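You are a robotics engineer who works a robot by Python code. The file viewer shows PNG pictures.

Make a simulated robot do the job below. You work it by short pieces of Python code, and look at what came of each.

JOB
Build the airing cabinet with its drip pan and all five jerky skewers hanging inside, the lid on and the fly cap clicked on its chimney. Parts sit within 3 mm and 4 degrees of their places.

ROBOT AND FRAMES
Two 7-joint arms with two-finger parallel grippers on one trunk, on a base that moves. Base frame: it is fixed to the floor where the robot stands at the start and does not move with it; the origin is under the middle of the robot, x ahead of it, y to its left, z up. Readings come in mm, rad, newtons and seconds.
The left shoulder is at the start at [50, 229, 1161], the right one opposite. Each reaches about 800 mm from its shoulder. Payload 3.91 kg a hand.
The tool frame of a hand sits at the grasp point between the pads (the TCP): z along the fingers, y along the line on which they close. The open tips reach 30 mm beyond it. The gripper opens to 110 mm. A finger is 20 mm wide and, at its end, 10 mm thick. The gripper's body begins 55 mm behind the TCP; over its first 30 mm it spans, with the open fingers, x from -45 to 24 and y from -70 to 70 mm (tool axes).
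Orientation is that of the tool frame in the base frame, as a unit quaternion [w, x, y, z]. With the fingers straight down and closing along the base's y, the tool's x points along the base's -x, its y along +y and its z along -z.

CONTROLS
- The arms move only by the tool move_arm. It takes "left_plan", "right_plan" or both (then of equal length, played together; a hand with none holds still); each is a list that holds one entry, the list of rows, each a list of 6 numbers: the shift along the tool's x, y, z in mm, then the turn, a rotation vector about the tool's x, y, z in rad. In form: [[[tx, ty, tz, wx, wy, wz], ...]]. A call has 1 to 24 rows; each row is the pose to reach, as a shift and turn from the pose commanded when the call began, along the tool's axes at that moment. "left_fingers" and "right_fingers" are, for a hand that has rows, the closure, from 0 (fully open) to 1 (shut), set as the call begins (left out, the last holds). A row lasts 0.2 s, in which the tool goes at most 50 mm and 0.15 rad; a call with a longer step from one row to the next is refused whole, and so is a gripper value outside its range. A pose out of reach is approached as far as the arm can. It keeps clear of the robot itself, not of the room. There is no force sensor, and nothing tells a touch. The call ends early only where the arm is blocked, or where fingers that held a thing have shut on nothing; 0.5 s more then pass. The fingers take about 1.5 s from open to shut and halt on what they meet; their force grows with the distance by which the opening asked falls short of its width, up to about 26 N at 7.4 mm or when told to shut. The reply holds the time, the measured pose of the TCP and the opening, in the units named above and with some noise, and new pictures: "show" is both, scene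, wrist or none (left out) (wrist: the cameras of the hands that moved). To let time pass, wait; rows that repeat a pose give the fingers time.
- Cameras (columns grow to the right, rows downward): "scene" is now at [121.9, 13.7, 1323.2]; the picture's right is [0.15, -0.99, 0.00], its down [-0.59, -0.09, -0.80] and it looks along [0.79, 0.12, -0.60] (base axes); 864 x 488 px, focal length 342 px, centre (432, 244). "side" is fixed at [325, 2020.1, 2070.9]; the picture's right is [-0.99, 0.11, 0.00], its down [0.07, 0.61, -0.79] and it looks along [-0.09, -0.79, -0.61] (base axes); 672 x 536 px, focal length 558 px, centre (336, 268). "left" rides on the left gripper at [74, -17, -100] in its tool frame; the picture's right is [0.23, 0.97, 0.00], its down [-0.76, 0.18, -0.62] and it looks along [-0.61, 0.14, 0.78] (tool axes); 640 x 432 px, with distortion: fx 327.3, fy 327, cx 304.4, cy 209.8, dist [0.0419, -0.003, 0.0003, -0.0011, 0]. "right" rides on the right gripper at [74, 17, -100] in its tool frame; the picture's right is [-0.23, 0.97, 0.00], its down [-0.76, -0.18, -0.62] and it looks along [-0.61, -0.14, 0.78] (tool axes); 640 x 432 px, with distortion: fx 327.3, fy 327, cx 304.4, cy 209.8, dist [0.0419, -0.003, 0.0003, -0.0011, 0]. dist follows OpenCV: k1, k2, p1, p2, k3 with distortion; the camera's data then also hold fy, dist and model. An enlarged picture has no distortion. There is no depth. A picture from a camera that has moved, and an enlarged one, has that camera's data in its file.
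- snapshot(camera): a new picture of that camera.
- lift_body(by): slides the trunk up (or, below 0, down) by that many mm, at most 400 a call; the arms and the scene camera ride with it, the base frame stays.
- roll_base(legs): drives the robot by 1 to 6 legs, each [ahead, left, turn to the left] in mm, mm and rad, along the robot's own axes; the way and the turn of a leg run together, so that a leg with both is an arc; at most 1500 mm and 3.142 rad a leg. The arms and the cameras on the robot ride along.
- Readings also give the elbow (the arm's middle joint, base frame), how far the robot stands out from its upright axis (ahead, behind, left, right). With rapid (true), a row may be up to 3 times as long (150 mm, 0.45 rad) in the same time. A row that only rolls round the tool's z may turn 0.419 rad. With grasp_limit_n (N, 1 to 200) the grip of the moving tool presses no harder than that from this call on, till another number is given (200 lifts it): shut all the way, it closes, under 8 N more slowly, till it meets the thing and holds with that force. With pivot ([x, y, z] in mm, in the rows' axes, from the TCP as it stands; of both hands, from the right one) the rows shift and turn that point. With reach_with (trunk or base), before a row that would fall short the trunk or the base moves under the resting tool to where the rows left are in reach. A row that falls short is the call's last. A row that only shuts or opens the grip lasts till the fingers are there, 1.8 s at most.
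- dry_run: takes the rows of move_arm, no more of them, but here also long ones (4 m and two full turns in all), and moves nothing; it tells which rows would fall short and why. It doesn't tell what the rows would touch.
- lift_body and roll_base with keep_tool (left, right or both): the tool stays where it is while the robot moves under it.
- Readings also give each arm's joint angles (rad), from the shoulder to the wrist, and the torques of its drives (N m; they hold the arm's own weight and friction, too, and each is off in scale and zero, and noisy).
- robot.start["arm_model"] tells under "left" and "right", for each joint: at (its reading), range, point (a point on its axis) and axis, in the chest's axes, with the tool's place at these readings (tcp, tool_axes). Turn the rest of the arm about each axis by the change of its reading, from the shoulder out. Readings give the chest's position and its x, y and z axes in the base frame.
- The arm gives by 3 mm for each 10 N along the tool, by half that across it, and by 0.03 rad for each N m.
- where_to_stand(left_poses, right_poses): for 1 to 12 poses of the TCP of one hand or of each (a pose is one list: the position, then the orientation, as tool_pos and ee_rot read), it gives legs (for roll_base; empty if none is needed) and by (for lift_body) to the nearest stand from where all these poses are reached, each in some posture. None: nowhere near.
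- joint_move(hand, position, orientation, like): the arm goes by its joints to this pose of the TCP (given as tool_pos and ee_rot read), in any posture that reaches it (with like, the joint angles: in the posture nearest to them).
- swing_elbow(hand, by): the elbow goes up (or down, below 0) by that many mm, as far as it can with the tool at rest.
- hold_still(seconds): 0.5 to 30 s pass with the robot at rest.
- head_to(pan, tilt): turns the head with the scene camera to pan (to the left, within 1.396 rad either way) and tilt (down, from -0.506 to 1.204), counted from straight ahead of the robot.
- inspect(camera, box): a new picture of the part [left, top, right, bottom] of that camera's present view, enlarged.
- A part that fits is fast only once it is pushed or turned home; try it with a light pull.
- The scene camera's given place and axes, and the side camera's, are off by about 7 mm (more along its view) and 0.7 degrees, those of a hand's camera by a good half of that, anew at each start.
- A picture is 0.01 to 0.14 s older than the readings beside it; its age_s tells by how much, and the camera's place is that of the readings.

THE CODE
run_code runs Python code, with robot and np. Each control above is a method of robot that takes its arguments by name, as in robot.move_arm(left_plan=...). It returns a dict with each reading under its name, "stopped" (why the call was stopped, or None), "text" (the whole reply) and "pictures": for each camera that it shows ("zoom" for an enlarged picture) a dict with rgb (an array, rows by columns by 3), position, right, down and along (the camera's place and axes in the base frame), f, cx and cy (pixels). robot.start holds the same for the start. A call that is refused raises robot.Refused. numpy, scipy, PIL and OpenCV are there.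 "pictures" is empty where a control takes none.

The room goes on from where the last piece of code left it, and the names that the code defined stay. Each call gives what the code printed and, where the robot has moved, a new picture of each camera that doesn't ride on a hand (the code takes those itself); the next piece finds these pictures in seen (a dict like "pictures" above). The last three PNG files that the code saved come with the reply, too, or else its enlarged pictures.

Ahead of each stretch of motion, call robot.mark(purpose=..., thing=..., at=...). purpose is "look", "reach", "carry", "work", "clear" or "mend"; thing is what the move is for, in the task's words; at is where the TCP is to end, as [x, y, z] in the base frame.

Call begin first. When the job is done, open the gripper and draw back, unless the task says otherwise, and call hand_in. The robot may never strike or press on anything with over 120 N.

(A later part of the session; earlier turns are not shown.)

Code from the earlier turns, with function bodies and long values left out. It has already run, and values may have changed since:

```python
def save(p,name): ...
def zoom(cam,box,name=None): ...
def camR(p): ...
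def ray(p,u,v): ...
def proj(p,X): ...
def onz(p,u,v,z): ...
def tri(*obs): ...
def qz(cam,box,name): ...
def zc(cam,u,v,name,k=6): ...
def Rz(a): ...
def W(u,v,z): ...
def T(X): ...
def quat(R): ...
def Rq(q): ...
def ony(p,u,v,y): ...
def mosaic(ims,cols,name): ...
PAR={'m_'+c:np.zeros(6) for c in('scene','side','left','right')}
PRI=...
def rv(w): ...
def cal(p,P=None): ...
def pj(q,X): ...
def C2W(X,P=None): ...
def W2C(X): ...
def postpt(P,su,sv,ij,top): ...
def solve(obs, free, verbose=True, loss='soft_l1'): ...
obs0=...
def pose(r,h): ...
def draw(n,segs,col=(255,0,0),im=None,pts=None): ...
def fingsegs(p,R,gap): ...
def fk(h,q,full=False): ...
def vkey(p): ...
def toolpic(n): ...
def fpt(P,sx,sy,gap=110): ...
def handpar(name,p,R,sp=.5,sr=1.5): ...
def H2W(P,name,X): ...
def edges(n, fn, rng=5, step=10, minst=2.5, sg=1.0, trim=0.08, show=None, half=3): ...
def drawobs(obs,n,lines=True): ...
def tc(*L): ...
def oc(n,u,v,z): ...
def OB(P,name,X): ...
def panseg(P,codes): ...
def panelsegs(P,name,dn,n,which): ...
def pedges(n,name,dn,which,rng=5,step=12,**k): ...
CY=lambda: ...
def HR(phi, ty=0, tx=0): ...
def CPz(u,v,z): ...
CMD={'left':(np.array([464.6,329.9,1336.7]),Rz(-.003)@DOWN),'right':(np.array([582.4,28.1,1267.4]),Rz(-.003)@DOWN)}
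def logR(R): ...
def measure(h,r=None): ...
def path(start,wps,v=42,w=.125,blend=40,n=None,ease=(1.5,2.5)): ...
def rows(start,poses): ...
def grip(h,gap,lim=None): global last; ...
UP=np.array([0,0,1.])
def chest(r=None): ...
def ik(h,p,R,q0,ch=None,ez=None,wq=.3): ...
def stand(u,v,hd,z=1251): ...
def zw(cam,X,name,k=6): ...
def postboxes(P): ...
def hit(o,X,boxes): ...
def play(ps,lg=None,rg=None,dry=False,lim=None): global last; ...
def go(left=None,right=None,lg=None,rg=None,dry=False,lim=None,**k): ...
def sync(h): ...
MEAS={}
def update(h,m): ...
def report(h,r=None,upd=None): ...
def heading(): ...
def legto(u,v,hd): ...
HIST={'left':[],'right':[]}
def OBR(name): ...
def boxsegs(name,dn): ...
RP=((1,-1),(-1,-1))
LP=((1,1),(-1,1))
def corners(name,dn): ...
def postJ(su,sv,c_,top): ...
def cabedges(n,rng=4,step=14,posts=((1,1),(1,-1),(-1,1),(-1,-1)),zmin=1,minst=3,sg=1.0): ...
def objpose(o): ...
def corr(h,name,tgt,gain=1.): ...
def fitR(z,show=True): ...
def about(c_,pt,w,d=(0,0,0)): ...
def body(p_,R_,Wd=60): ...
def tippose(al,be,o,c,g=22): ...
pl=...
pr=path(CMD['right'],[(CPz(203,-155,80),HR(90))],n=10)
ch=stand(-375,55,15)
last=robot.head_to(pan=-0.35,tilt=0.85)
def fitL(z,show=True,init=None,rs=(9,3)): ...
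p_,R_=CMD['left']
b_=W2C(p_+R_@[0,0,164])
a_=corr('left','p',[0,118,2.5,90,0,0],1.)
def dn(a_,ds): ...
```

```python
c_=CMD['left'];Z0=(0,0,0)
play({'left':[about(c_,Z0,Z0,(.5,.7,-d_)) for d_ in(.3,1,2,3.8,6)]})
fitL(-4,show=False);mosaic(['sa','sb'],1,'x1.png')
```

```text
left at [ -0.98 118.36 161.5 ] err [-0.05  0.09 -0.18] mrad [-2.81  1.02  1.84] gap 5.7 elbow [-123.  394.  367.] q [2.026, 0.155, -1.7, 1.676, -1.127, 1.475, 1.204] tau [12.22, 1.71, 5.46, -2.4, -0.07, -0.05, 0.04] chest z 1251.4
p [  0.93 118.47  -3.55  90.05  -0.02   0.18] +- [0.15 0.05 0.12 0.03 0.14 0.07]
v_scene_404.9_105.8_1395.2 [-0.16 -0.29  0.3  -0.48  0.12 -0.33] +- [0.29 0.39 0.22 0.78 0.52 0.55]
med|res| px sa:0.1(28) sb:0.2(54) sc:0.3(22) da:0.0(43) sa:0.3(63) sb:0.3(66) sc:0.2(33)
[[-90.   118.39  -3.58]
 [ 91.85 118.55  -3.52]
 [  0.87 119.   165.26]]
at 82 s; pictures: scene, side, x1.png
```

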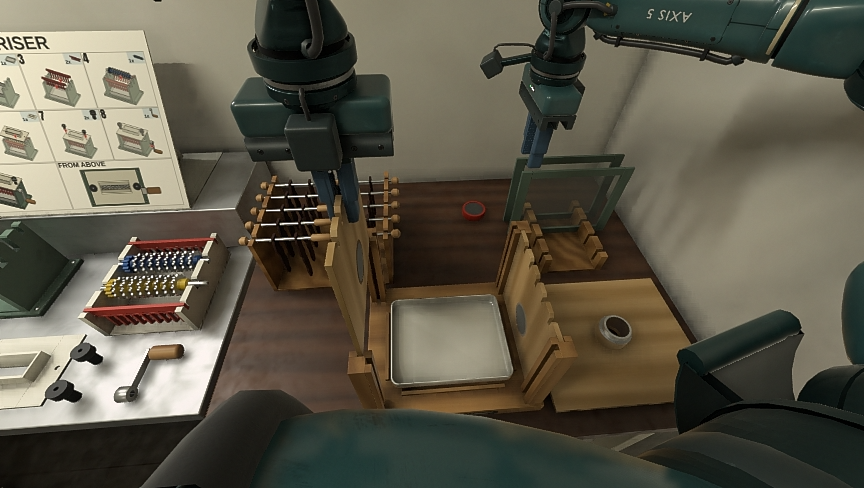

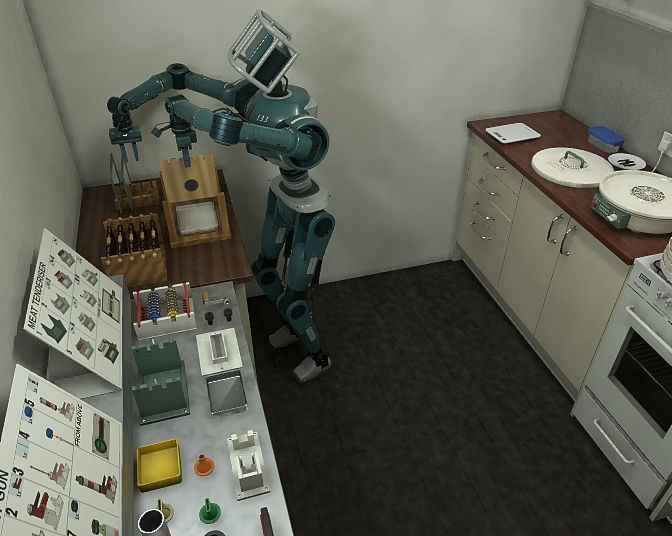

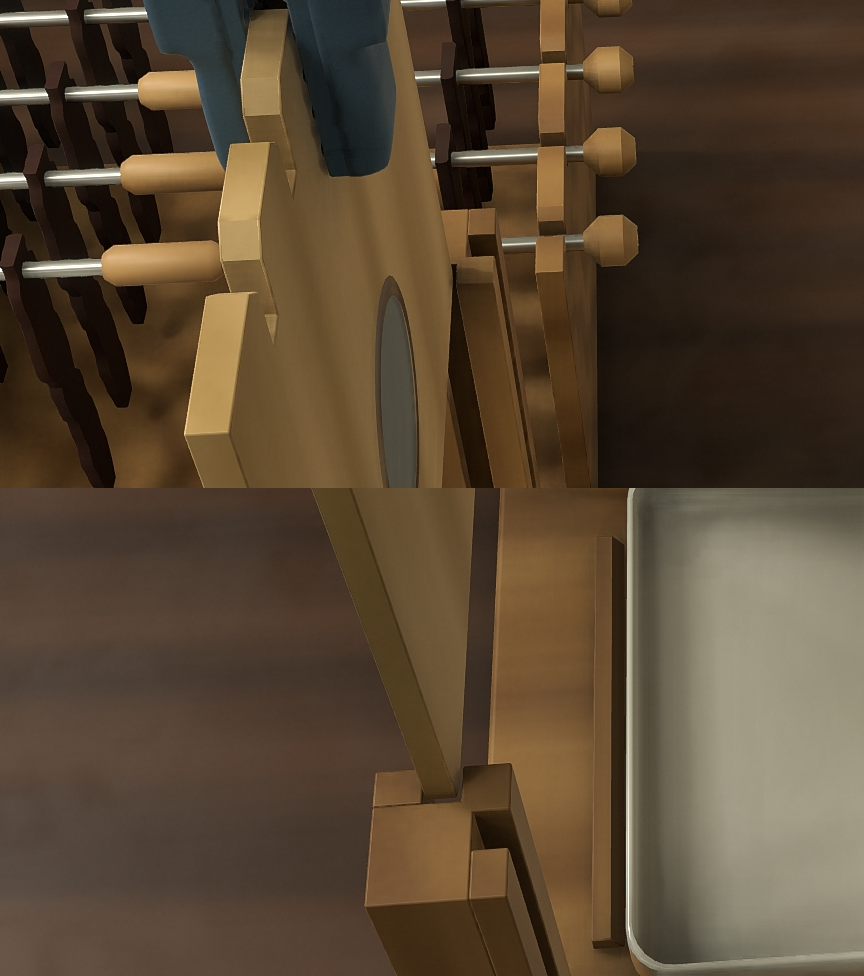

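```python
c_=about(CMD['left'],Z0,Z0,(-.5,-.5,-166))
robot.mark(purpose='work',thing='second notched wall',at=list(map(float,c_[0])))
go(left=[c_],v=18,ease=(2,4))
assert abs((MEAS['left'][0]-c_[0])[2])<2.5
zw('scene',CPz(275,-274,-95),'s12',4.2)
for rng in(5,3):
    obS=[pedges('s1_scr','s1','sd',[('T',(-1,1)),('L',(0,.3)),('R',(0,1))],rng,25),pedges('s1_scr','s2','sd',[('T',(-1,1)),('L',(0,1)),('R',(.85,1))],rng,25),
     pedges('s12','s1','sd',[('T',(-1,.6)),('R',(0,1)),('B',(-1,-.7))],rng,20),pedges('s12','s2','sd',[('T',(-1,.4)),('L',(0,.9))],rng,20),
     pedges('sd_c','s1','sd',[('T',(-1,1)),('l',(0,.5)),('L',(0,1)),('R',(.3,1))],3,25),pedges('sd_c','s2','sd',[('T',(-1,1)),('l',(0,.5)),('L',(0,1)),('R',(.3,1))],3,25),cabedges('s12',rng,14,RP,.3)]
    solve(obS+obs0,['s1','s2','sd'],rng==3)
save(drawobs(obS,'s12'),'x1.png')
robot.mark(purpose='clear',thing='second notched wall',at=list(map(float,CPz(70,255,70))))
grip('left',28)
gs=(CPz(PAR['s1'][0]+.7,PAR['s1'][1],PAR['s1'][2]+PAR['sd'][2]+6),HR(90))
robot.mark(purpose='reach',thing='first screen panel',at=list(map(float,gs[0])))
pl=path(CMD['left'],[(CMD['left'][0]+UP*75,CMD['left'][1],30),(CPz(70,255,70),HR(270,tx=15))],v=44,w=.145)
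pr=path(CMD['right'],[(gs[0]+UP*80,gs[1],25),(gs[0]+UP*42,gs[1])],v=30,ease=(1.5,4))
if play({'left':pl,'right':pr},dry=True):play({'left':pl,'right':pr},rg=24)
zw('right',CPz(255,-274,-20),'r9',1.5);zw('side',CPz(0,0,-30),'da',5)
mosaic([draw('r9',boxsegs('s1','sd')+boxsegs('s2','sd')),'da'],2,'x2.png')
```

```text
13 rows: every row is in reach
left at [ -2.09 118.84  -3.13] err [-0.66  1.06  1.18] mrad [-2.39  0.16  0.76] gap 5.7 elbow [-95. 384. 291.] q [1.766, 0.103, -1.936, 1.737, -1.426, 1.203, 1.304] tau [12.87, 0.61, 5.41, -1.37, -0.12, 0.08, 0.0] chest z 1251.5
s1 [ 252.09 -274.9  -185.33    0.06    0.      1.32] +- [0.32 0.31 0.67 0.09 0.01 0.14]
s2 [ 296.35 -274.88 -185.33    0.03    0.      1.24] +- [0.4  0.3  0.71 0.09 0.01 0.19]
sd [  5.92 221.66 169.02] +- [0.22 0.34 0.66]
med|res| px s1_scr:0.0(32) s1_scr:0.1(28) s12:0.0(29) s12:0.0(21) sd_c:0.1(18) sd_c:0.1(19) s12:0.2(34) s1_bl:0.8(16) s1_br:0.6(16) s1_fl:0.4(18) s1_fr:0.3(14) l1_a:0.6(12) l1_c:0.5(10) r1_a:1.0(10) r1_b:0.8(10) s0_pl:0.5(20) s0_pr:0.6(20) e:0.7(12)
stopped None t 85.6
left at [ -2.04 118.83  -3.33] err [-0.61  1.06  0.98] mrad [-2.29  0.22  0.81] gap 27.8 elbow [-96. 384. 289.] q [1.766, 0.103, -1.936, 1.735, -1.426, 1.203, 1.304] tau [12.82, 0.61, 5.45, -0.75, -0.04, -0.05, -0.01] chest z 1251.5
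15 rows: every row is in reach
left at [ 70.16 255.87  69.48] err [ 0.16  0.87 -0.52] mrad [1.58 0.42 1.29] gap 27.8 elbow [-158.  488.  316.] q [1.859, 0.494, -1.873, 1.805, -1.59, 1.222, -0.52] tau [13.21, 0.08, 5.82, -1.29, -0.29, -0.22, 0.02] chest z 1251.7
right at [ 253.05 -273.49   31.6 ] err [ 0.26  1.41 -0.09] mrad [ 3.78 -1.58 -1.53] gap 23.4 elbow [ -35. -355.  262.] q [1.751, 1.044, -1.929, 1.145, -1.401, 1.422, -1.229] tau [12.63, -1.22, 4.23, -0.85, 0.03, 0.05, -0.02] chest z 1251.7
at 89 s; pictures: scene, side, x1.png, x2.png
```

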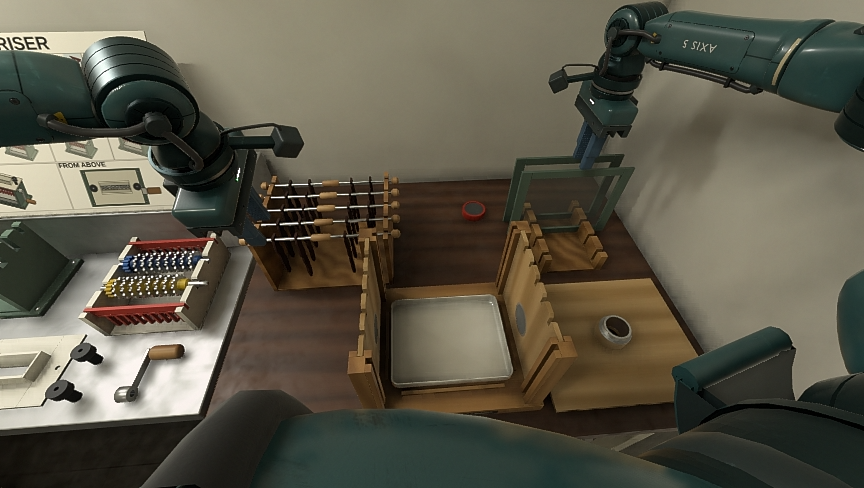

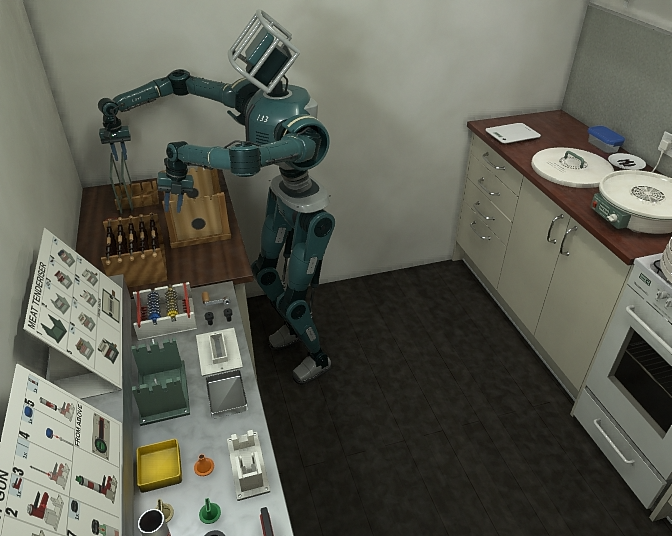

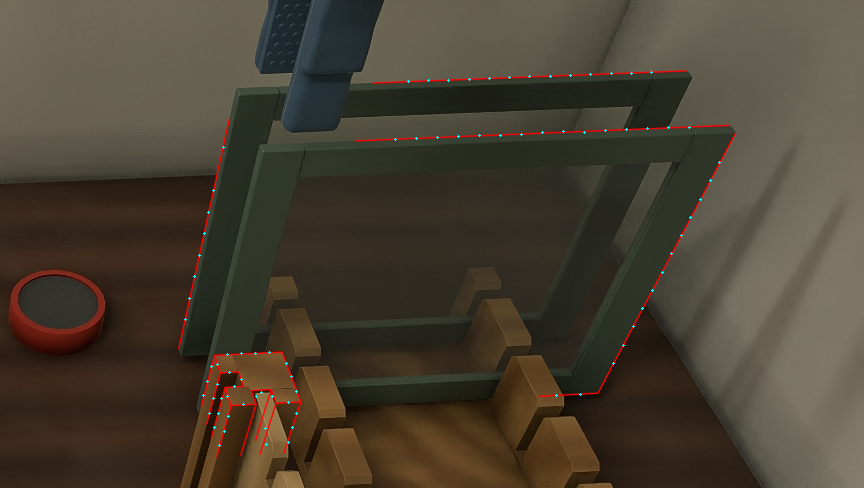

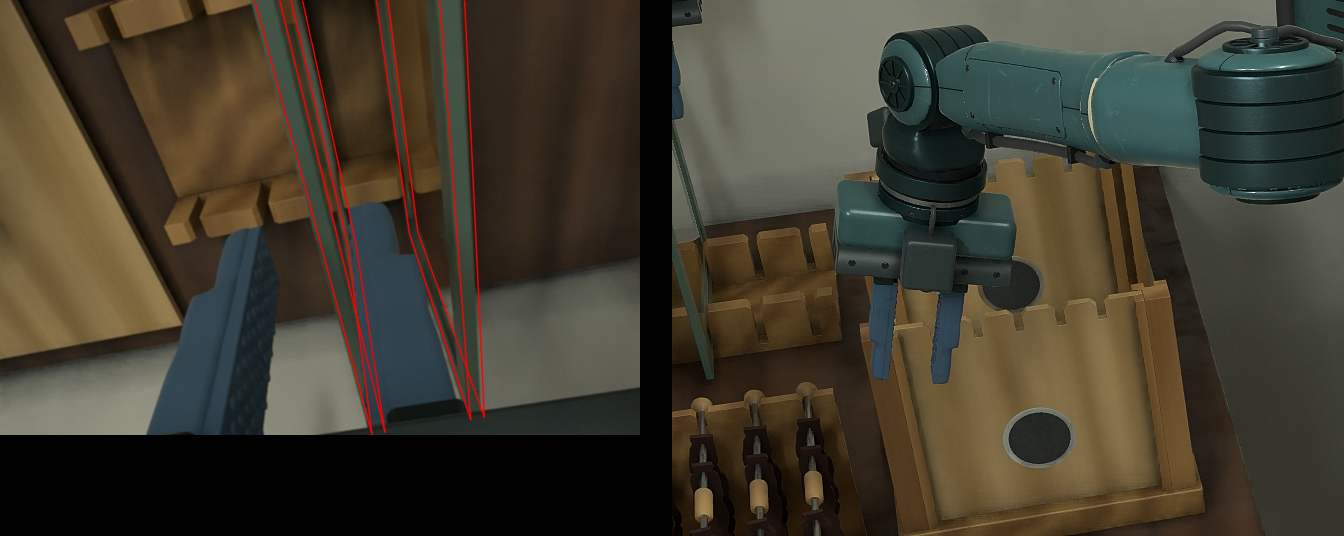

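```python
update('right',MEAS['right'])
go(right=[gs],v=22)
grip('right',0)
assert 5<last['right_finger_gap']<7
hz=W2C(MEAS['right'][0])[2]-PAR['s1'][2];print('hz',hz)
robot.mark(purpose='carry',thing='first screen panel',at=list(map(float,CPz(98,0,hz-169))))
pr=path(CMD['right'],[(gs[0]+UP*75,gs[1],25),(CPz(245,-190,hz+30),gs[1],50),(CPz(170,-40,hz+30),gs[1],50),(CPz(98,0,hz+28),gs[1],14),(CPz(98,0,hz+5),gs[1])],v=34,ease=(3,5))
pl=path(CMD['left'],[(CPz(163,212,70),HR(270))],n=8)
if play({'left':pl,'right':pr},dry=True):play({'left':pl,'right':pr})
def fitS(su,z,show=True,init=None,rs=(10,5,3),sideR=True):
    u=su*97.95;PAR['p']=np.array([u,0,z,0,0,0.]) if init is None else np.array(init,float);PRI['p']=(PAR['p'].copy(),np.array([4,4,2,.7,1,.7]));z0=max(0,-z/169+.03)
    zw('scene',CPz(u,95,15),'sa',6);zw('scene',CPz(u,-95,15),'sb',6);zw('scene',CPz(u,0,95),'sc',2.6 if su>0 else 2);zw('side',CPz(u,0,60),'da',6)
    for rng in rs:
        ob=[pedges('sa','p','sd',[('L',(z0,.6)),('B',(.1,.9))],rng,minst=1.5),pedges('sb','p','sd',[('R',(z0,.6)),('B',(-.9,-.1))],rng,minst=1.5),pedges('sc','p','sd',[('L',(.5,1)),('R',(.5,1)),('T',(-1,-.4),(.4,1))],max(rng/2,2)),
            pedges('da','p','sd',[('L',(z0,.7)),('l',(z0,.7))]+([('R',(z0,1)),('B',(-.9,.9))] if sideR else []),max(rng/2.5,2),8,minst=1.5),cabedges('sa',min(rng,5),12,[(su,1)],.4),cabedges('sb',min(rng,5),12,[(su,-1)],.4)]
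        solve(ob,['p'],2*(rng==3))
    print(corners('p','sd'))
    if show:mosaic([drawobs(ob,n) for n in('sa','sb')],1,'x1.png');mosaic([drawobs(ob,n) for n in('sc','da')],2,'x2.png')
    else:mosaic(['sa','sb'],1,'x1.png')
fitS(1,5)
```

```text
4 rows: every row is in reach
right at [ 253.35 -274.53  -10.38] err [ 0.56  0.37 -0.07] mrad [ 3.53 -0.75 -2.06] gap 23.4 elbow [ -28. -354.  250.] q [1.684, 1.025, -1.976, 1.126, -1.377, 1.319, -1.241] tau [12.94, -0.95, 3.88, -1.49, -0.06, 0.07, 0.04] chest z 1251.6
stopped None t 90.9
right at [ 252.76 -274.51   -9.71] err [-0.03  0.39  0.6 ] mrad [-5.74  2.64 -0.82] gap 5.6 elbow [ -29. -350.  250.] q [1.686, 1.021, -1.977, 1.124, -1.382, 1.325, -1.236] tau [12.64, -1.43, 4.04, -2.23, -0.05, -0.14, -0.02] chest z 1251.6
hz 175.62072640442472
20 rows: every row is in reach
left at [162.72 212.34  70.31] err [-0.28  0.34  0.31] mrad [ 4.61  4.   -3.63] gap 27.8 elbow [-88. 371. 282.] q [1.73, 0.059, -1.799, 0.981, -1.318, 1.484, -0.946] tau [16.24, 0.71, 4.53, -1.4, -0.04, -0.04, 0.0] chest z 1251.0
right at [ 97.81   0.59 181.53] err [-0.19  0.59  0.91] mrad [-5.96  0.25 -1.45] gap 5.6 elbow [ -10. -279.  355.] q [2.084, 0.726, -1.812, 1.772, -1.182, 1.609, -0.297] tau [12.13, -0.76, 4.53, -2.42, -0.1, 0.01, -0.07] chest z 1251.0
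p [97.98  0.38  6.27  0.03 -0.02 -0.02] +- [0.08 0.07 0.12 0.04 0.05 0.06]
v_scene_404.6_105.8_1394.8 [-0.17 -0.68  0.28 -1.11  0.31 -0.66] +- [0.43 0.41 0.13 0.8  0.77 0.46]
med|res| px sa:0.3(45) sb:0.3(44) sc:0.2(41) da:0.3(63) sa:0.4(70) sb:0.3(59)
[[  97.93  111.21    6.23]
 [  98.04 -110.44    6.3 ]
 [  97.92    0.44  175.29]]
at 95 s; pictures: scene, side, x1.png, x2.png
```

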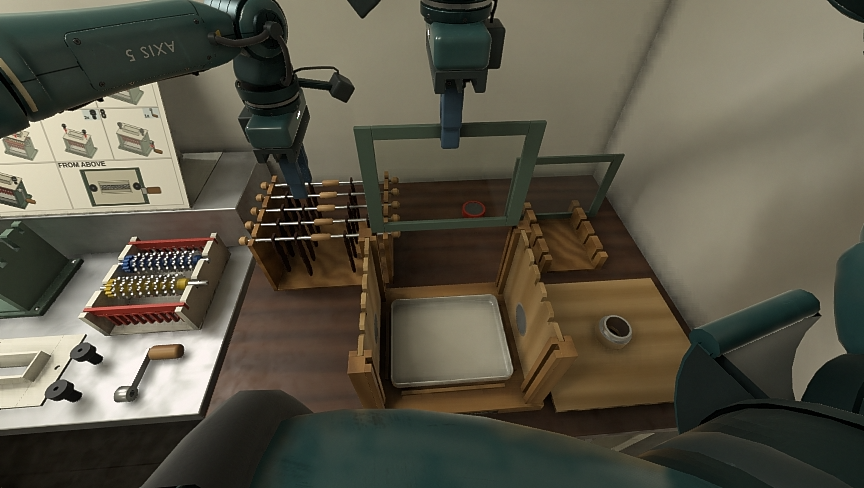

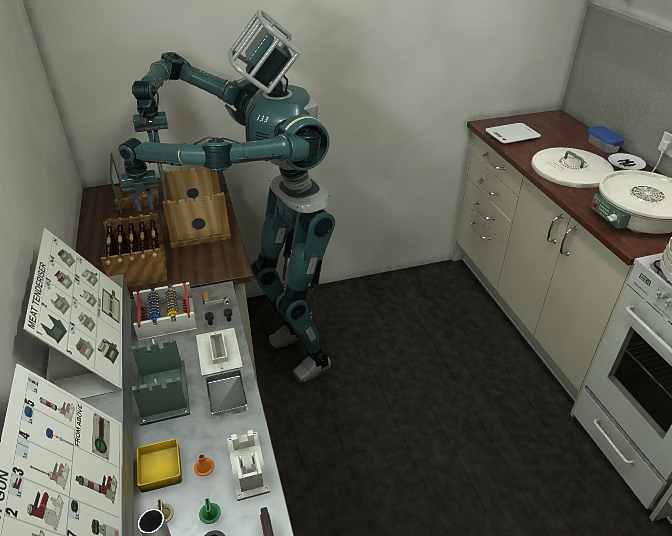

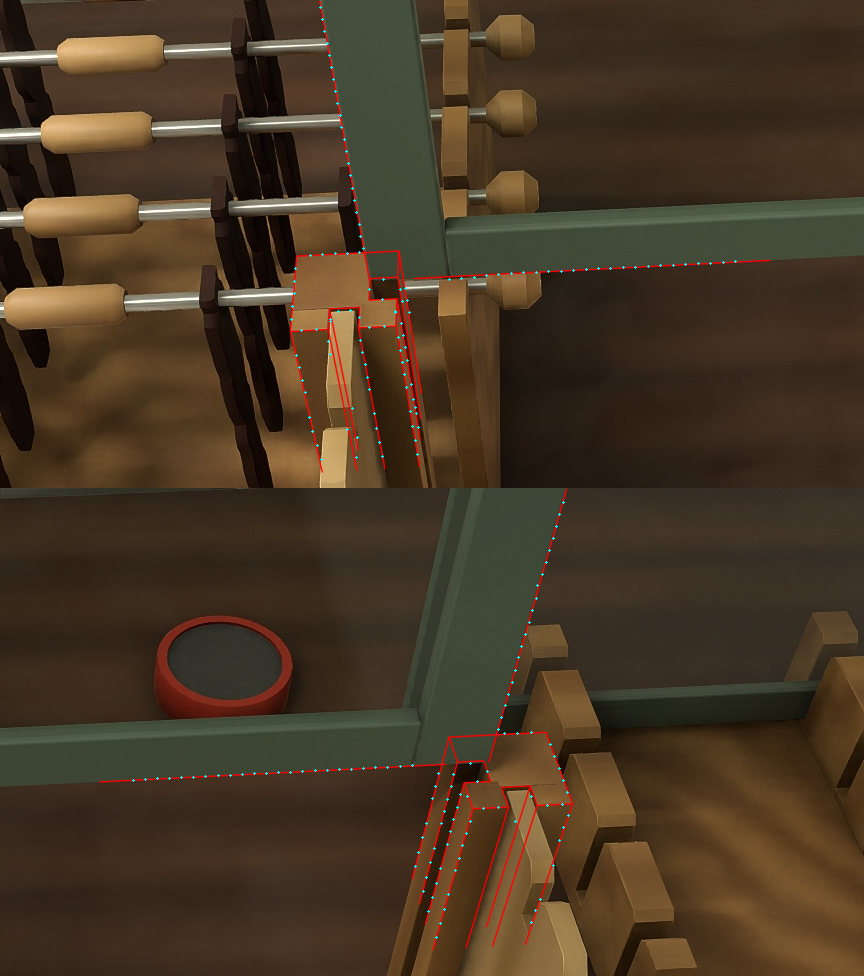

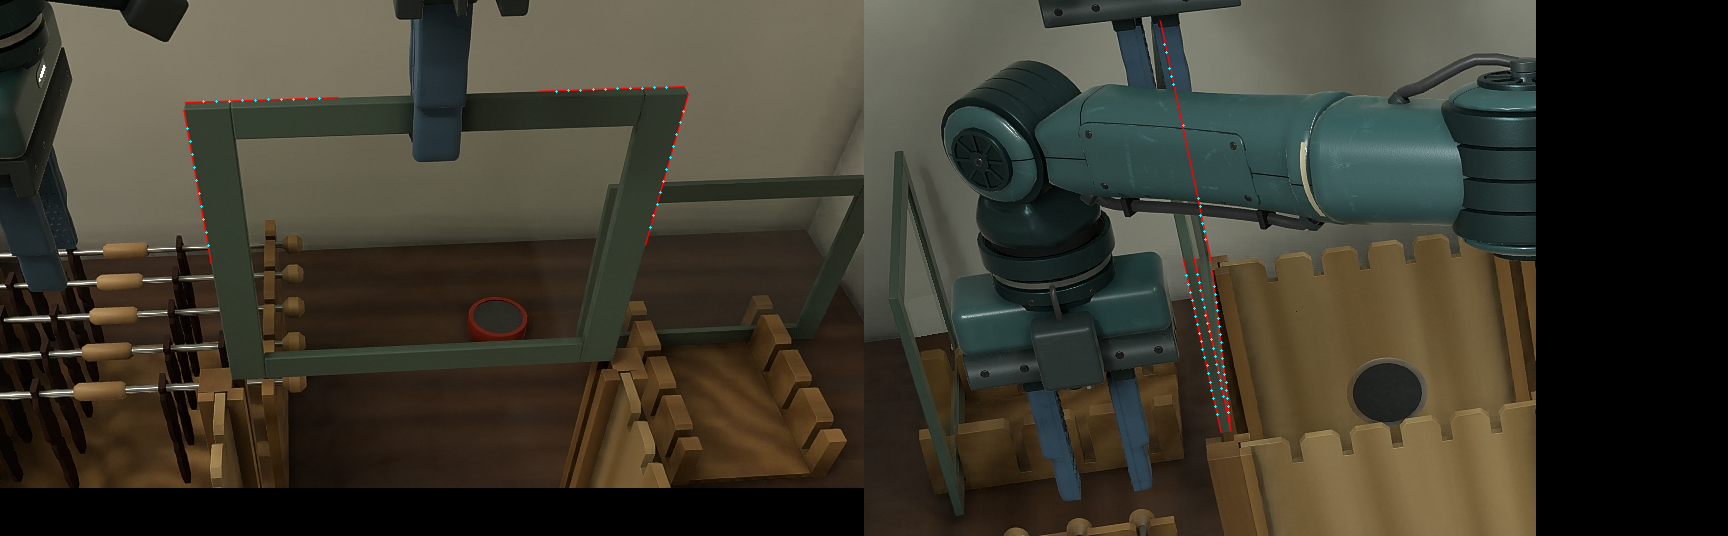

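```python
c_=CMD['right']
play({'right':dn(c_,(-2.5,-4.7,-6.5,-8.3,-10.3))})
fitS(1,-4,show=False)
```

```text
right at [ 98.67   0.17 170.54] err [0.67 0.17 0.22] mrad [-6.14  0.08 -1.3 ] gap 5.6 elbow [  -5. -277.  351.] q [2.065, 0.733, -1.819, 1.785, -1.199, 1.592, -0.293] tau [12.84, -1.27, 4.74, -2.45, 0.02, -0.08, 0.03] chest z 1251.1
p [98.52 -0.45 -4.56  0.03  0.02 -0.02] +- [0.09 0.08 0.12 0.04 0.06 0.06]
v_scene_404.7_105.7_1394.8 [-0.1  -0.63  0.31 -1.1   0.06 -0.72] +- [0.43 0.42 0.14 0.81 0.78 0.46]
med|res| px sa:0.3(44) sb:0.3(44) sc:0.2(40) da:0.3(59) sa:0.4(65) sb:0.4(54)
[[  98.46  110.38   -4.52]
 [  98.58 -111.27   -4.6 ]
 [  98.45   -0.51  164.46]]
at 97 s; pictures: scene, side, x1.png
```

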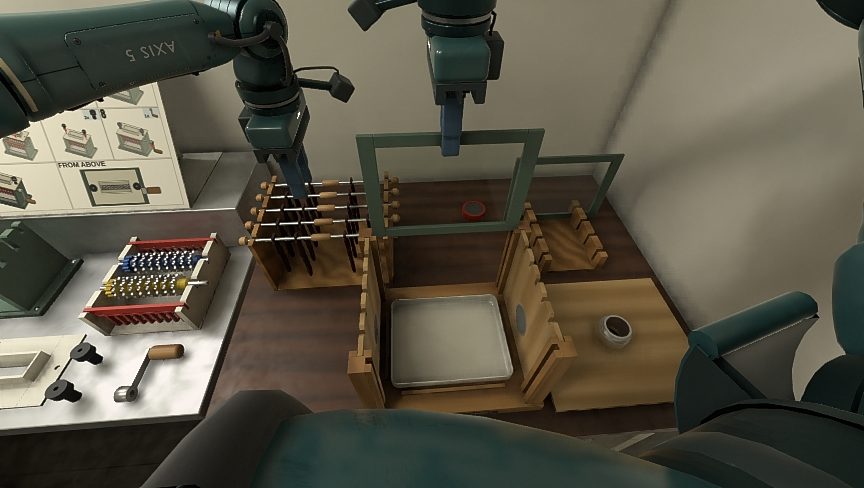

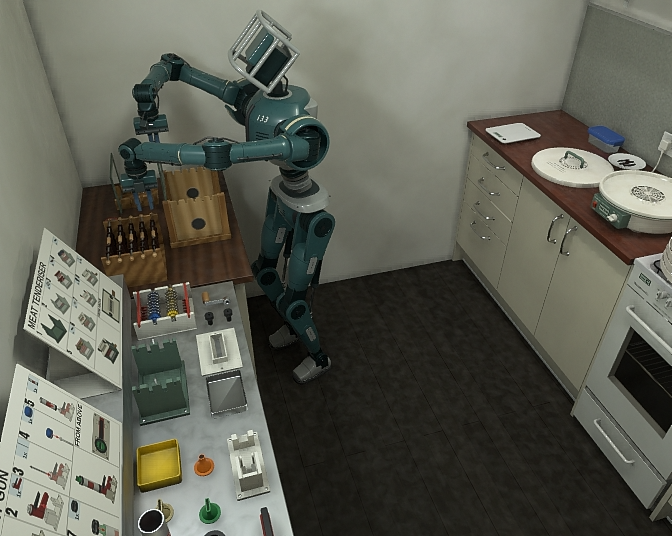

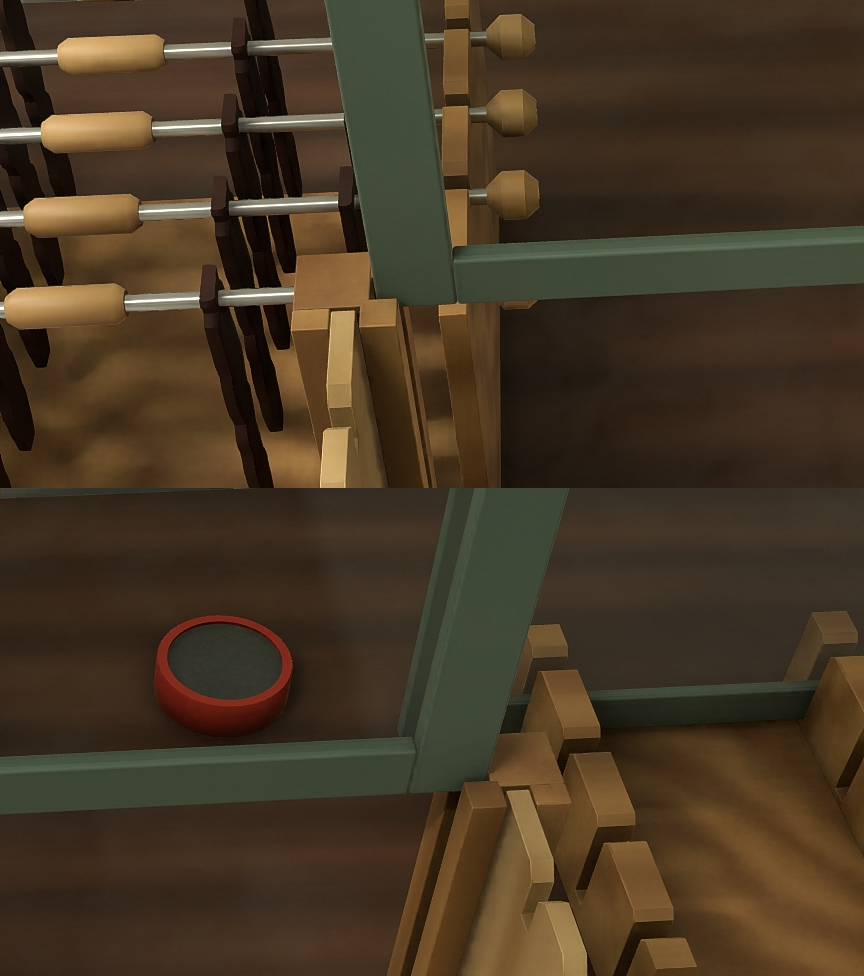

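```python
c_=about(CMD['right'],Z0,Z0,(-.3,.2,-165))
robot.mark(purpose='work',thing='first screen panel',at=list(map(float,c_[0])))
go(right=[c_],v=18,ease=(2,4))
assert abs((MEAS['right'][0]-c_[0])[2])<2.5
robot.mark(purpose='clear',thing='first screen panel',at=list(map(float,c_[0]+UP*60)))
grip('right',24);update('right',MEAS['right'])
gs=(CPz(PAR['s2'][0]+.7,PAR['s2'][1],PAR['s2'][2]+PAR['sd'][2]+6),HR(90))
robot.mark(purpose='reach',thing='second screen panel',at=list(map(float,gs[0])))
go(right=[(c_[0]+UP*62,c_[1],28),(CPz(235,-110,68),gs[1],60),(gs[0]+UP*75,gs[1],28),gs],v=40,ease=(1.5,5))
zw('right',CPz(297,-274,-20),'r9',1.5);zw('scene',CPz(60,0,-40),'s9',3.2)
mosaic([draw('r9',boxsegs('s2','sd')),'s9'],2,'x2.png')
```

```text
13 rows: every row is in reach
right at [98.61  0.82  6.02] err [0.91 0.62 0.7 ] mrad [-5.74 -0.27 -2.38] gap 5.6 elbow [  17. -273.  279.] q [1.785, 0.73, -1.979, 1.857, -1.489, 1.279, -0.22] tau [12.65, -0.92, 4.36, -1.4, 0.03, 0.01, -0.02] chest z 1251.5
stopped None t 100.2
right at [98.57  0.65  5.78] err [0.87 0.45 0.46] mrad [ 1.9  -0.5  -2.44] gap 24.5 elbow [  15. -276.  282.] q [1.784, 0.735, -1.977, 1.859, -1.489, 1.274, -0.223] tau [12.16, 0.02, 4.22, -0.51, 0.03, -0.09, 0.05] chest z 1251.5
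16 rows: every row is in reach
right at [ 295.09 -275.04  -10.11] err [-1.95 -0.16  0.2 ] mrad [-4.61  1.49 -1.89] gap 24.5 elbow [   1. -302.  233.] q [1.592, 0.848, -1.899, 0.784, -1.34, 1.365, -1.395] tau [14.28, -0.87, 3.09, -2.24, 0.1, 0.11, 0.0] chest z 1252.1
at 104 s; pictures: scene, side, x2.png
```

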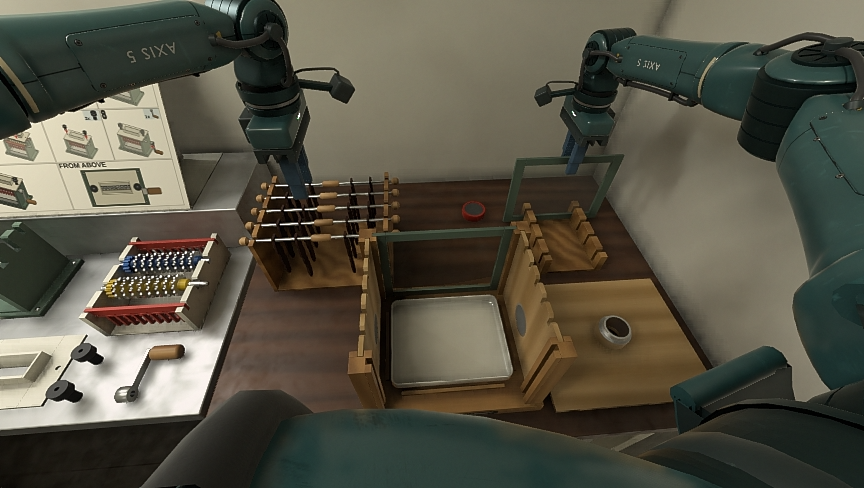

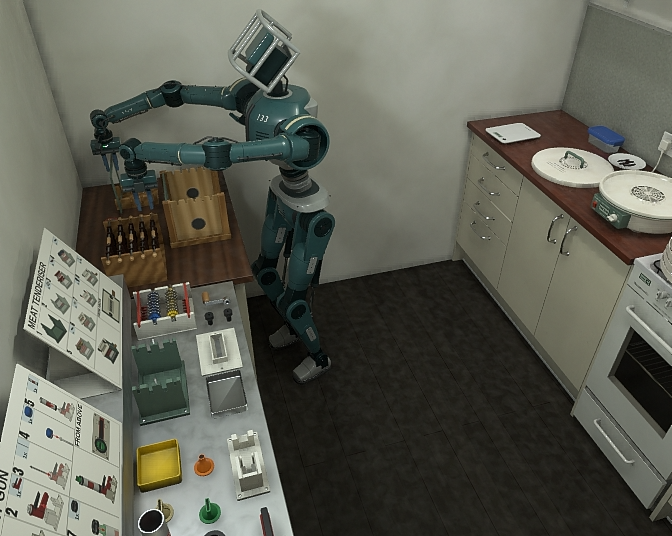

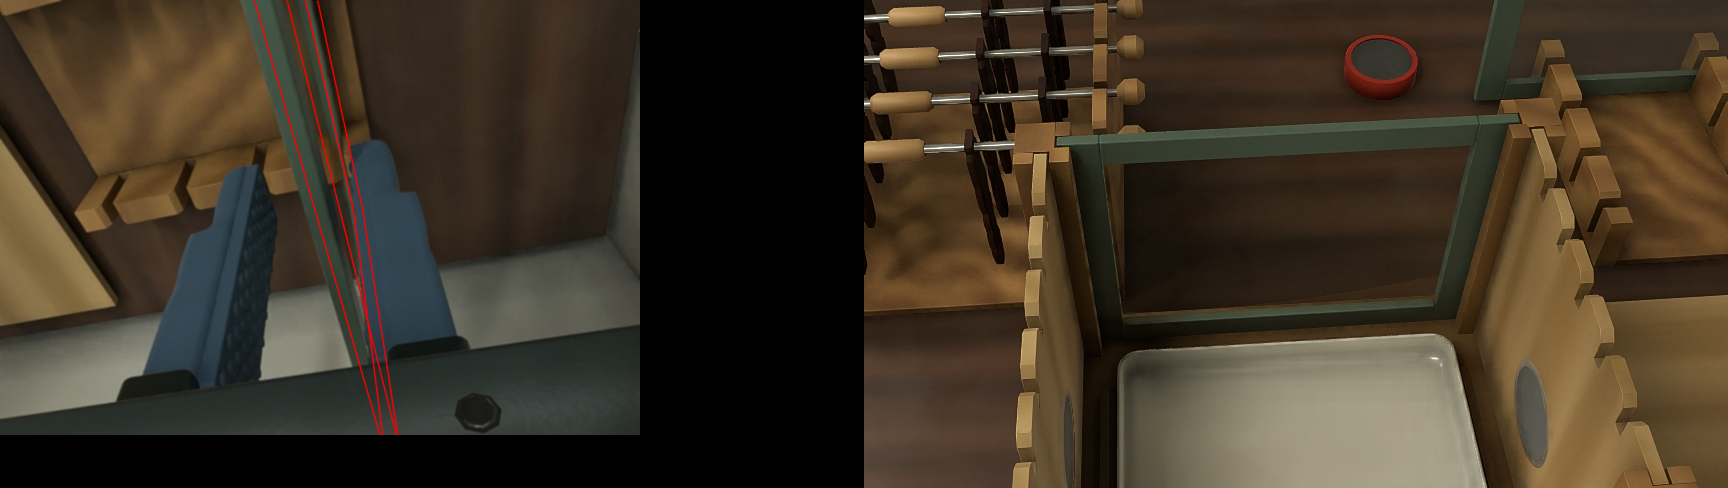

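```python
zw('scene',CPz(-10,-280,-175),'sC_lid',3.4);zw('scene',CPz(-10,-280,-160),'sC_chim',6);zw('scene',CPz(300,-90,-180),'sC_cap',6)
grip('right',0)
assert 5<last['right_finger_gap']<7
robot.mark(purpose='carry',thing='second screen panel',at=list(map(float,CPz(-98,0,hz-169))))
go(right=[(gs[0]+UP*75,gs[1],25),(CPz(255,-190,hz+32),gs[1],50),(CPz(140,-35,hz+32),gs[1],60),(CPz(-85,-3,hz+30),gs[1])],v=38,ease=(3,3))
last=robot.roll_base(legs=[legto(-385,128,-14)],keep_tool='both');print(last['stopped'],W2C(last['chest position']),np.degrees(heading()-CY()))
for h_ in CMD:HIST[h_]=[];report(h_,upd=True)
last=robot.head_to(pan=0.1,tilt=0.85)
for h_ in CMD:report(h_,upd=True)
p_,R_=CMD['right'];b_=W2C(p_+R_@[0,0,hz]);fitS(-1,b_[2],init=[*b_,0,0,0],rs=(14,7,3),sideR=False)
```

```text
stopped None t 104.6
right at [ 295.09 -274.98  -10.11] err [-1.95 -0.1   0.2 ] mrad [-4.44  1.7  -1.83] gap 5.3 elbow [   1. -302.  233.] q [1.592, 0.848, -1.899, 0.784, -1.339, 1.365, -1.395] tau [14.35, -0.76, 3.02, -1.78, 0.06, 0.06, -0.03] chest z 1252.1
21 rows: every row is in reach
right at [-84.68  -3.53 205.97] err [ 0.32 -0.53  0.35] mrad [-4.18  0.84 -2.24] gap 5.3 elbow [ -46. -300.  399.] q [2.325, 0.773, -1.696, 2.311, -0.899, 1.527, 0.182] tau [7.48, -1.18, 3.23, -4.29, -0.03, -0.09, 0.1] chest z 1251.6
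None [-385.69  127.84  238.96] -13.79773384378201
left at [163.24 213.89  69.57] err [ 0.24  1.89 -0.43] mrad [ 0.74 -1.57 -1.2 ] gap 27.8 elbow [ -1. 463. 300.] q [1.84, 0.703, -1.895, 1.557, -1.367, 1.426, -0.525] tau [14.46, -0.81, 5.75, -1.33, -0.05, -0.04, -0.01] chest z 1252.4
right at [-83.98  -2.89 206.03] err [1.02 0.11 0.41] mrad [-2.54  3.02  2.81] gap 5.3 elbow [-192. -284.  398.] q [2.161, 0.471, -1.644, 2.007, -1.007, 1.538, -0.309] tau [10.81, -0.38, 3.75, -3.44, 0.11, 0.04, 0.0] chest z 1252.4
left at [163.23 213.59  69.77] err [-0.01 -0.3   0.2 ] mrad [ 0.15 -0.27 -0.23] gap 27.8 elbow [ -3. 459. 299.] q [1.84, 0.703, -1.895, 1.555, -1.367, 1.426, -0.527] tau [14.17, -1.11, 5.79, -1.02, -0.07, -0.07, -0.01] chest z 1252.4
right at [-84.1   -3.23 206.07] err [-0.11 -0.33  0.05] mrad [-0.46  0.54  0.47] gap 5.3 elbow [-192. -284.  398.] q [2.162, 0.471, -1.644, 2.007, -1.007, 1.538, -0.309] tau [10.37, 0.11, 3.84, -3.65, 0.08, 0.01, 0.0] chest z 1252.4
p [-84.81  -2.49  31.66   0.26   0.05   0.17] +- [0.08 0.08 0.15 0.04 0.06 0.06]
v_scene_384.2_153.3_1396.0 [-0.16 -0.12 -0.36 -0.15 -0.22 -0.57] +- [0.35 0.36 0.17 0.87 0.74 0.35]
med|res| px sa:0.0(43) sb:0.0(41) sc:0.2(41) da:0.2(17) sa:0.3(76) sb:0.2(91)
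[[ -85.31  108.34   31.77]
 [ -84.3  -113.32   31.56]
 [ -84.3    -2.65  200.68]]
at 115 s; pictures: scene, side, x1.png, x2.png
```

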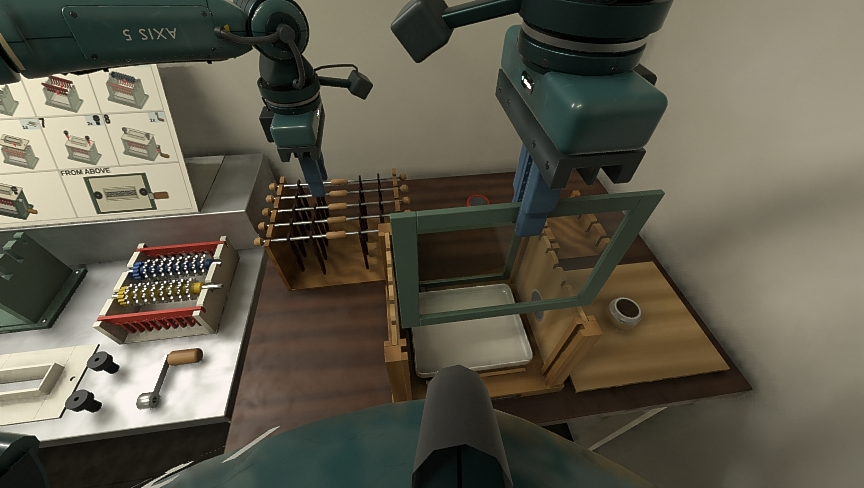

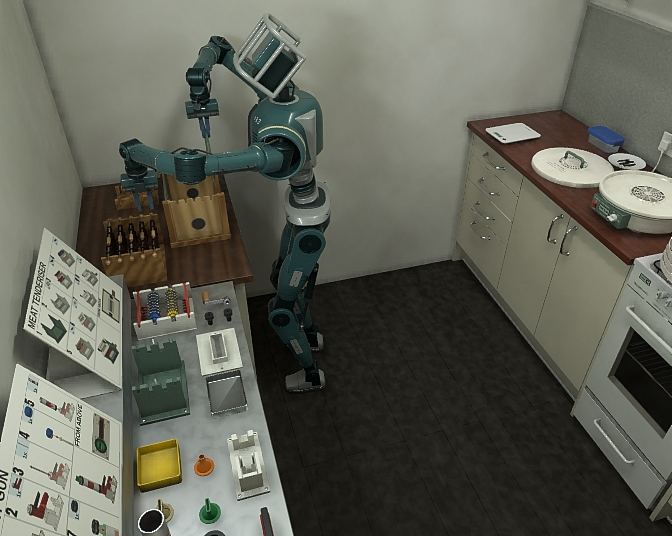

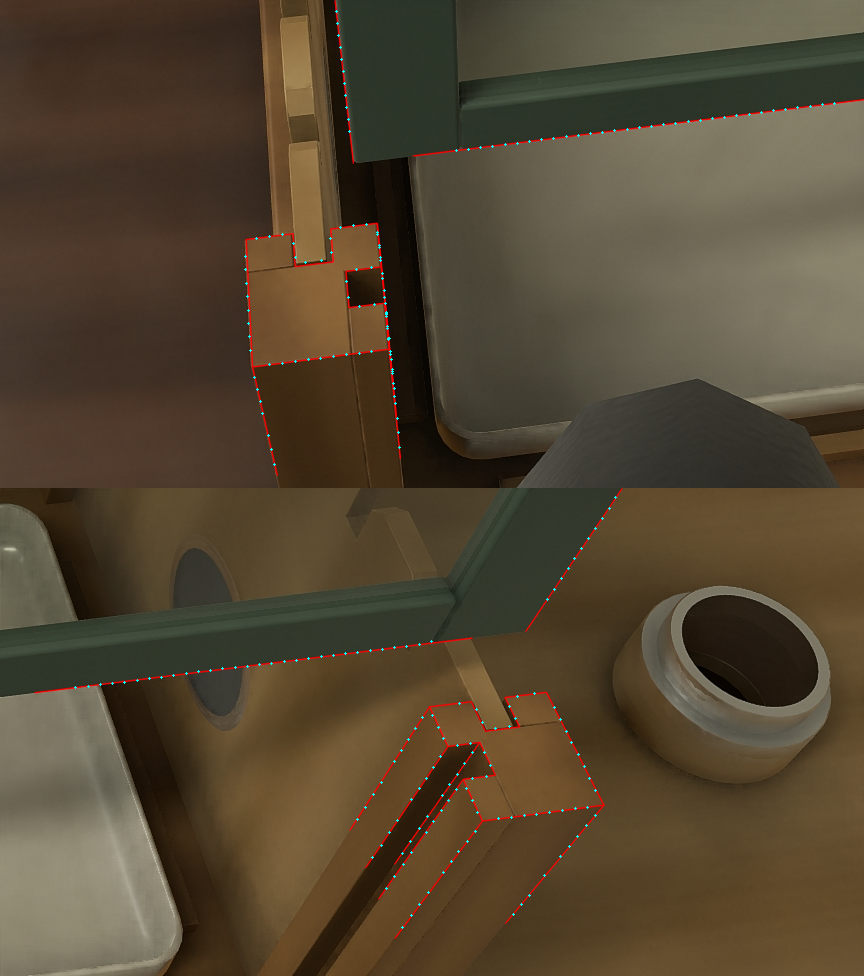

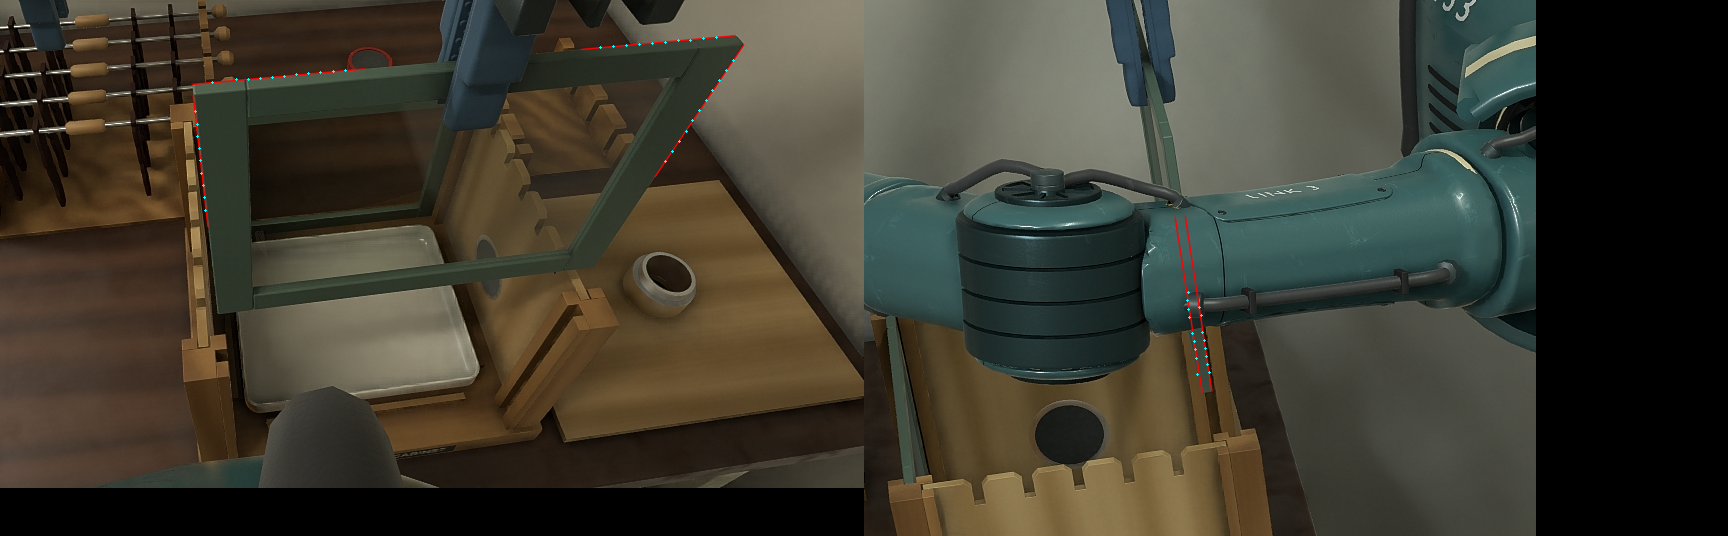

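```python
a_=corr('right','p',[-97.95,0,3,0,0,0],1.)
play({'right':[corr('right','p',[-97.95,0,27,0,0,0],.4),corr('right','p',[-97.95,0,20,0,0,0],.85)]+dn(a_,(10,5,2,0))})
fitS(-1,3,sideR=False,show=False)
```

```text
right at [-96.9   -0.59 177.74] err [ 0.81 -0.15  0.34] mrad [0.85 3.98 3.95] gap 5.3 elbow [-186. -286.  387.] q [2.128, 0.476, -1.669, 2.094, -1.058, 1.475, -0.248] tau [10.29, -0.12, 3.76, -3.72, -0.01, -0.02, -0.02] chest z 1252.4
p [-97.75   0.29   3.21   0.29   0.15   0.19] +- [0.07 0.09 0.16 0.03 0.07 0.06]
v_scene_384.1_153.3_1396.0 [-0.16 -0.19 -0.39 -0.17 -0.2  -0.51] +- [0.35 0.37 0.18 0.89 0.74 0.38]
med|res| px sa:0.0(48) sb:0.2(54) sc:0.2(33) da:0.3(27) sa:0.3(62) sb:0.3(70)
[[ -98.31  111.12    3.5 ]
 [ -97.19 -110.53    2.93]
 [ -97.2    -0.14  172.23]]
at 117 s; pictures: scene, side, x1.png
```

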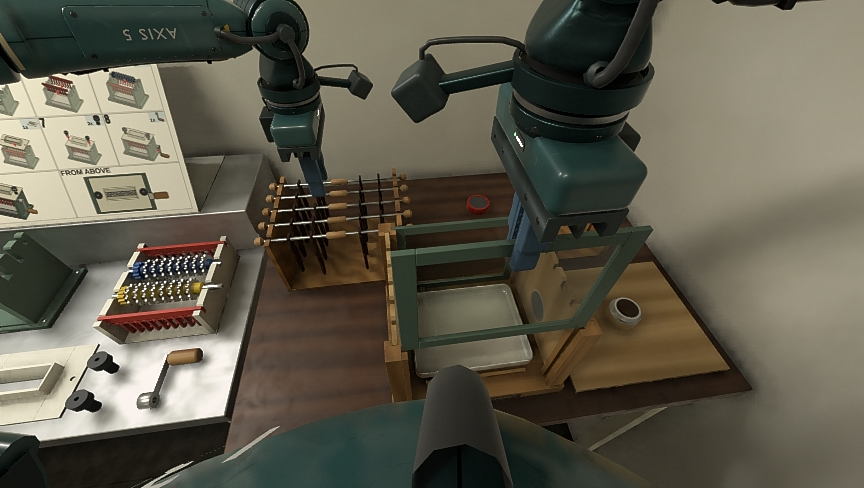

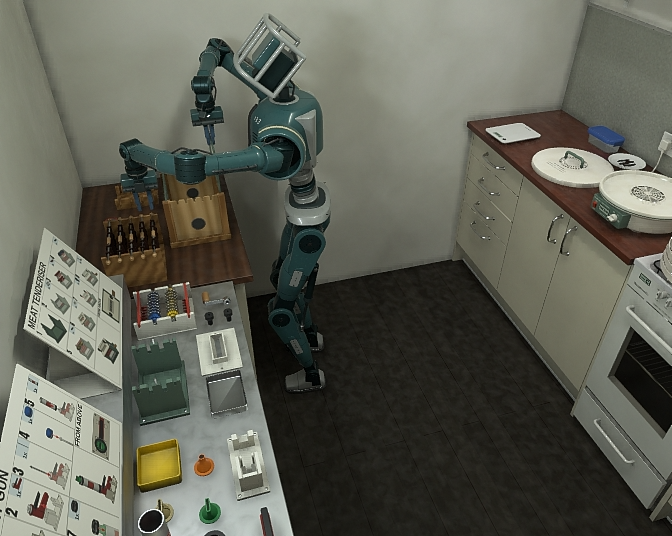

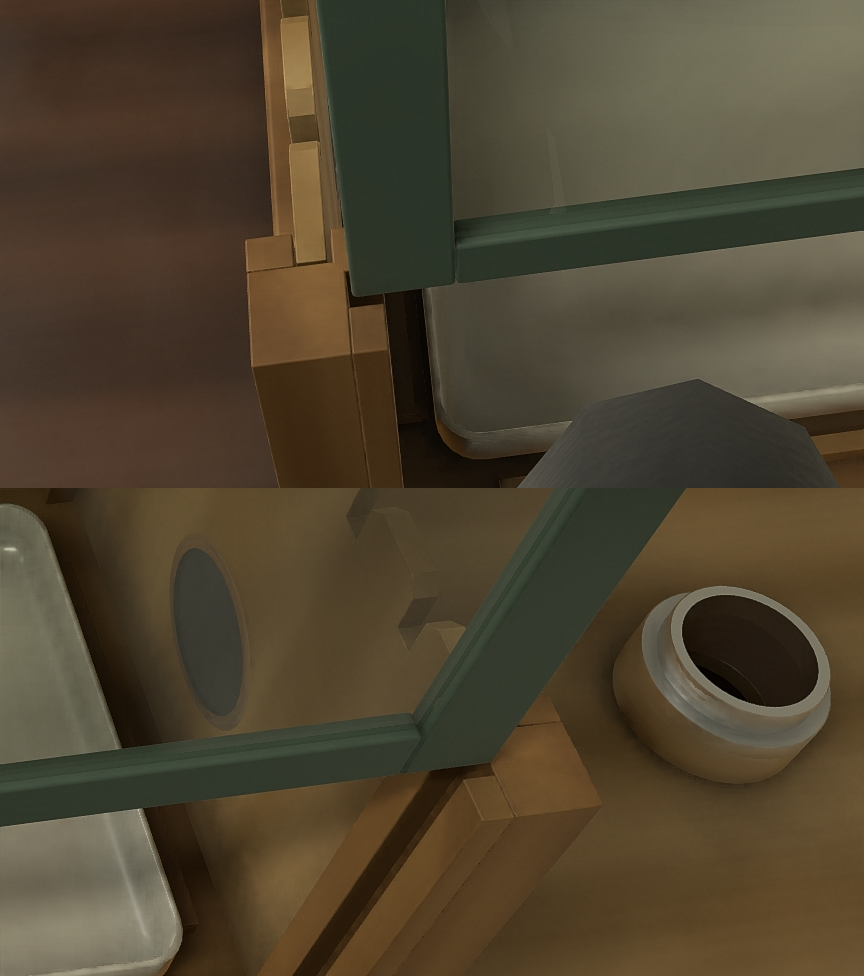

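```python
c_=CMD['right']
play({'right':[about(c_,(-98,0,0),(0,0,-.27),(-.1,0,-d_)) for d_ in(.5,1.5,3,5,7.2)]})
fitS(-1,-4,sideR=False,show=False)
```

```text
right at [-97.98  -0.03 170.15] err [-0.17  0.4  -0.04] mrad [ 0.75  5.62 -0.13] gap 5.3 elbow [-186. -286.  387.] q [2.117, 0.475, -1.679, 2.107, -1.073, 1.461, -0.23] tau [10.3, -0.08, 3.71, -3.02, 0.12, 0.0, 0.0] chest z 1252.4
p [-98.32   0.16  -4.14  -0.24   0.05   0.21] +- [0.07 0.09 0.17 0.03 0.07 0.06]
v_scene_384.3_153.3_1396.0 [-0.04 -0.27 -0.28 -0.56 -0.35 -0.48] +- [0.36 0.37 0.18 0.89 0.76 0.39]
med|res| px sa:0.0(47) sb:0.2(51) sc:0.3(33) da:0.5(28) sa:0.6(60) sb:0.4(56)
[[ -97.84  110.99   -4.04]
 [ -98.79 -110.66   -4.24]
 [ -97.68    0.01  164.88]]
at 118 s; pictures: scene, side, x1.png
```

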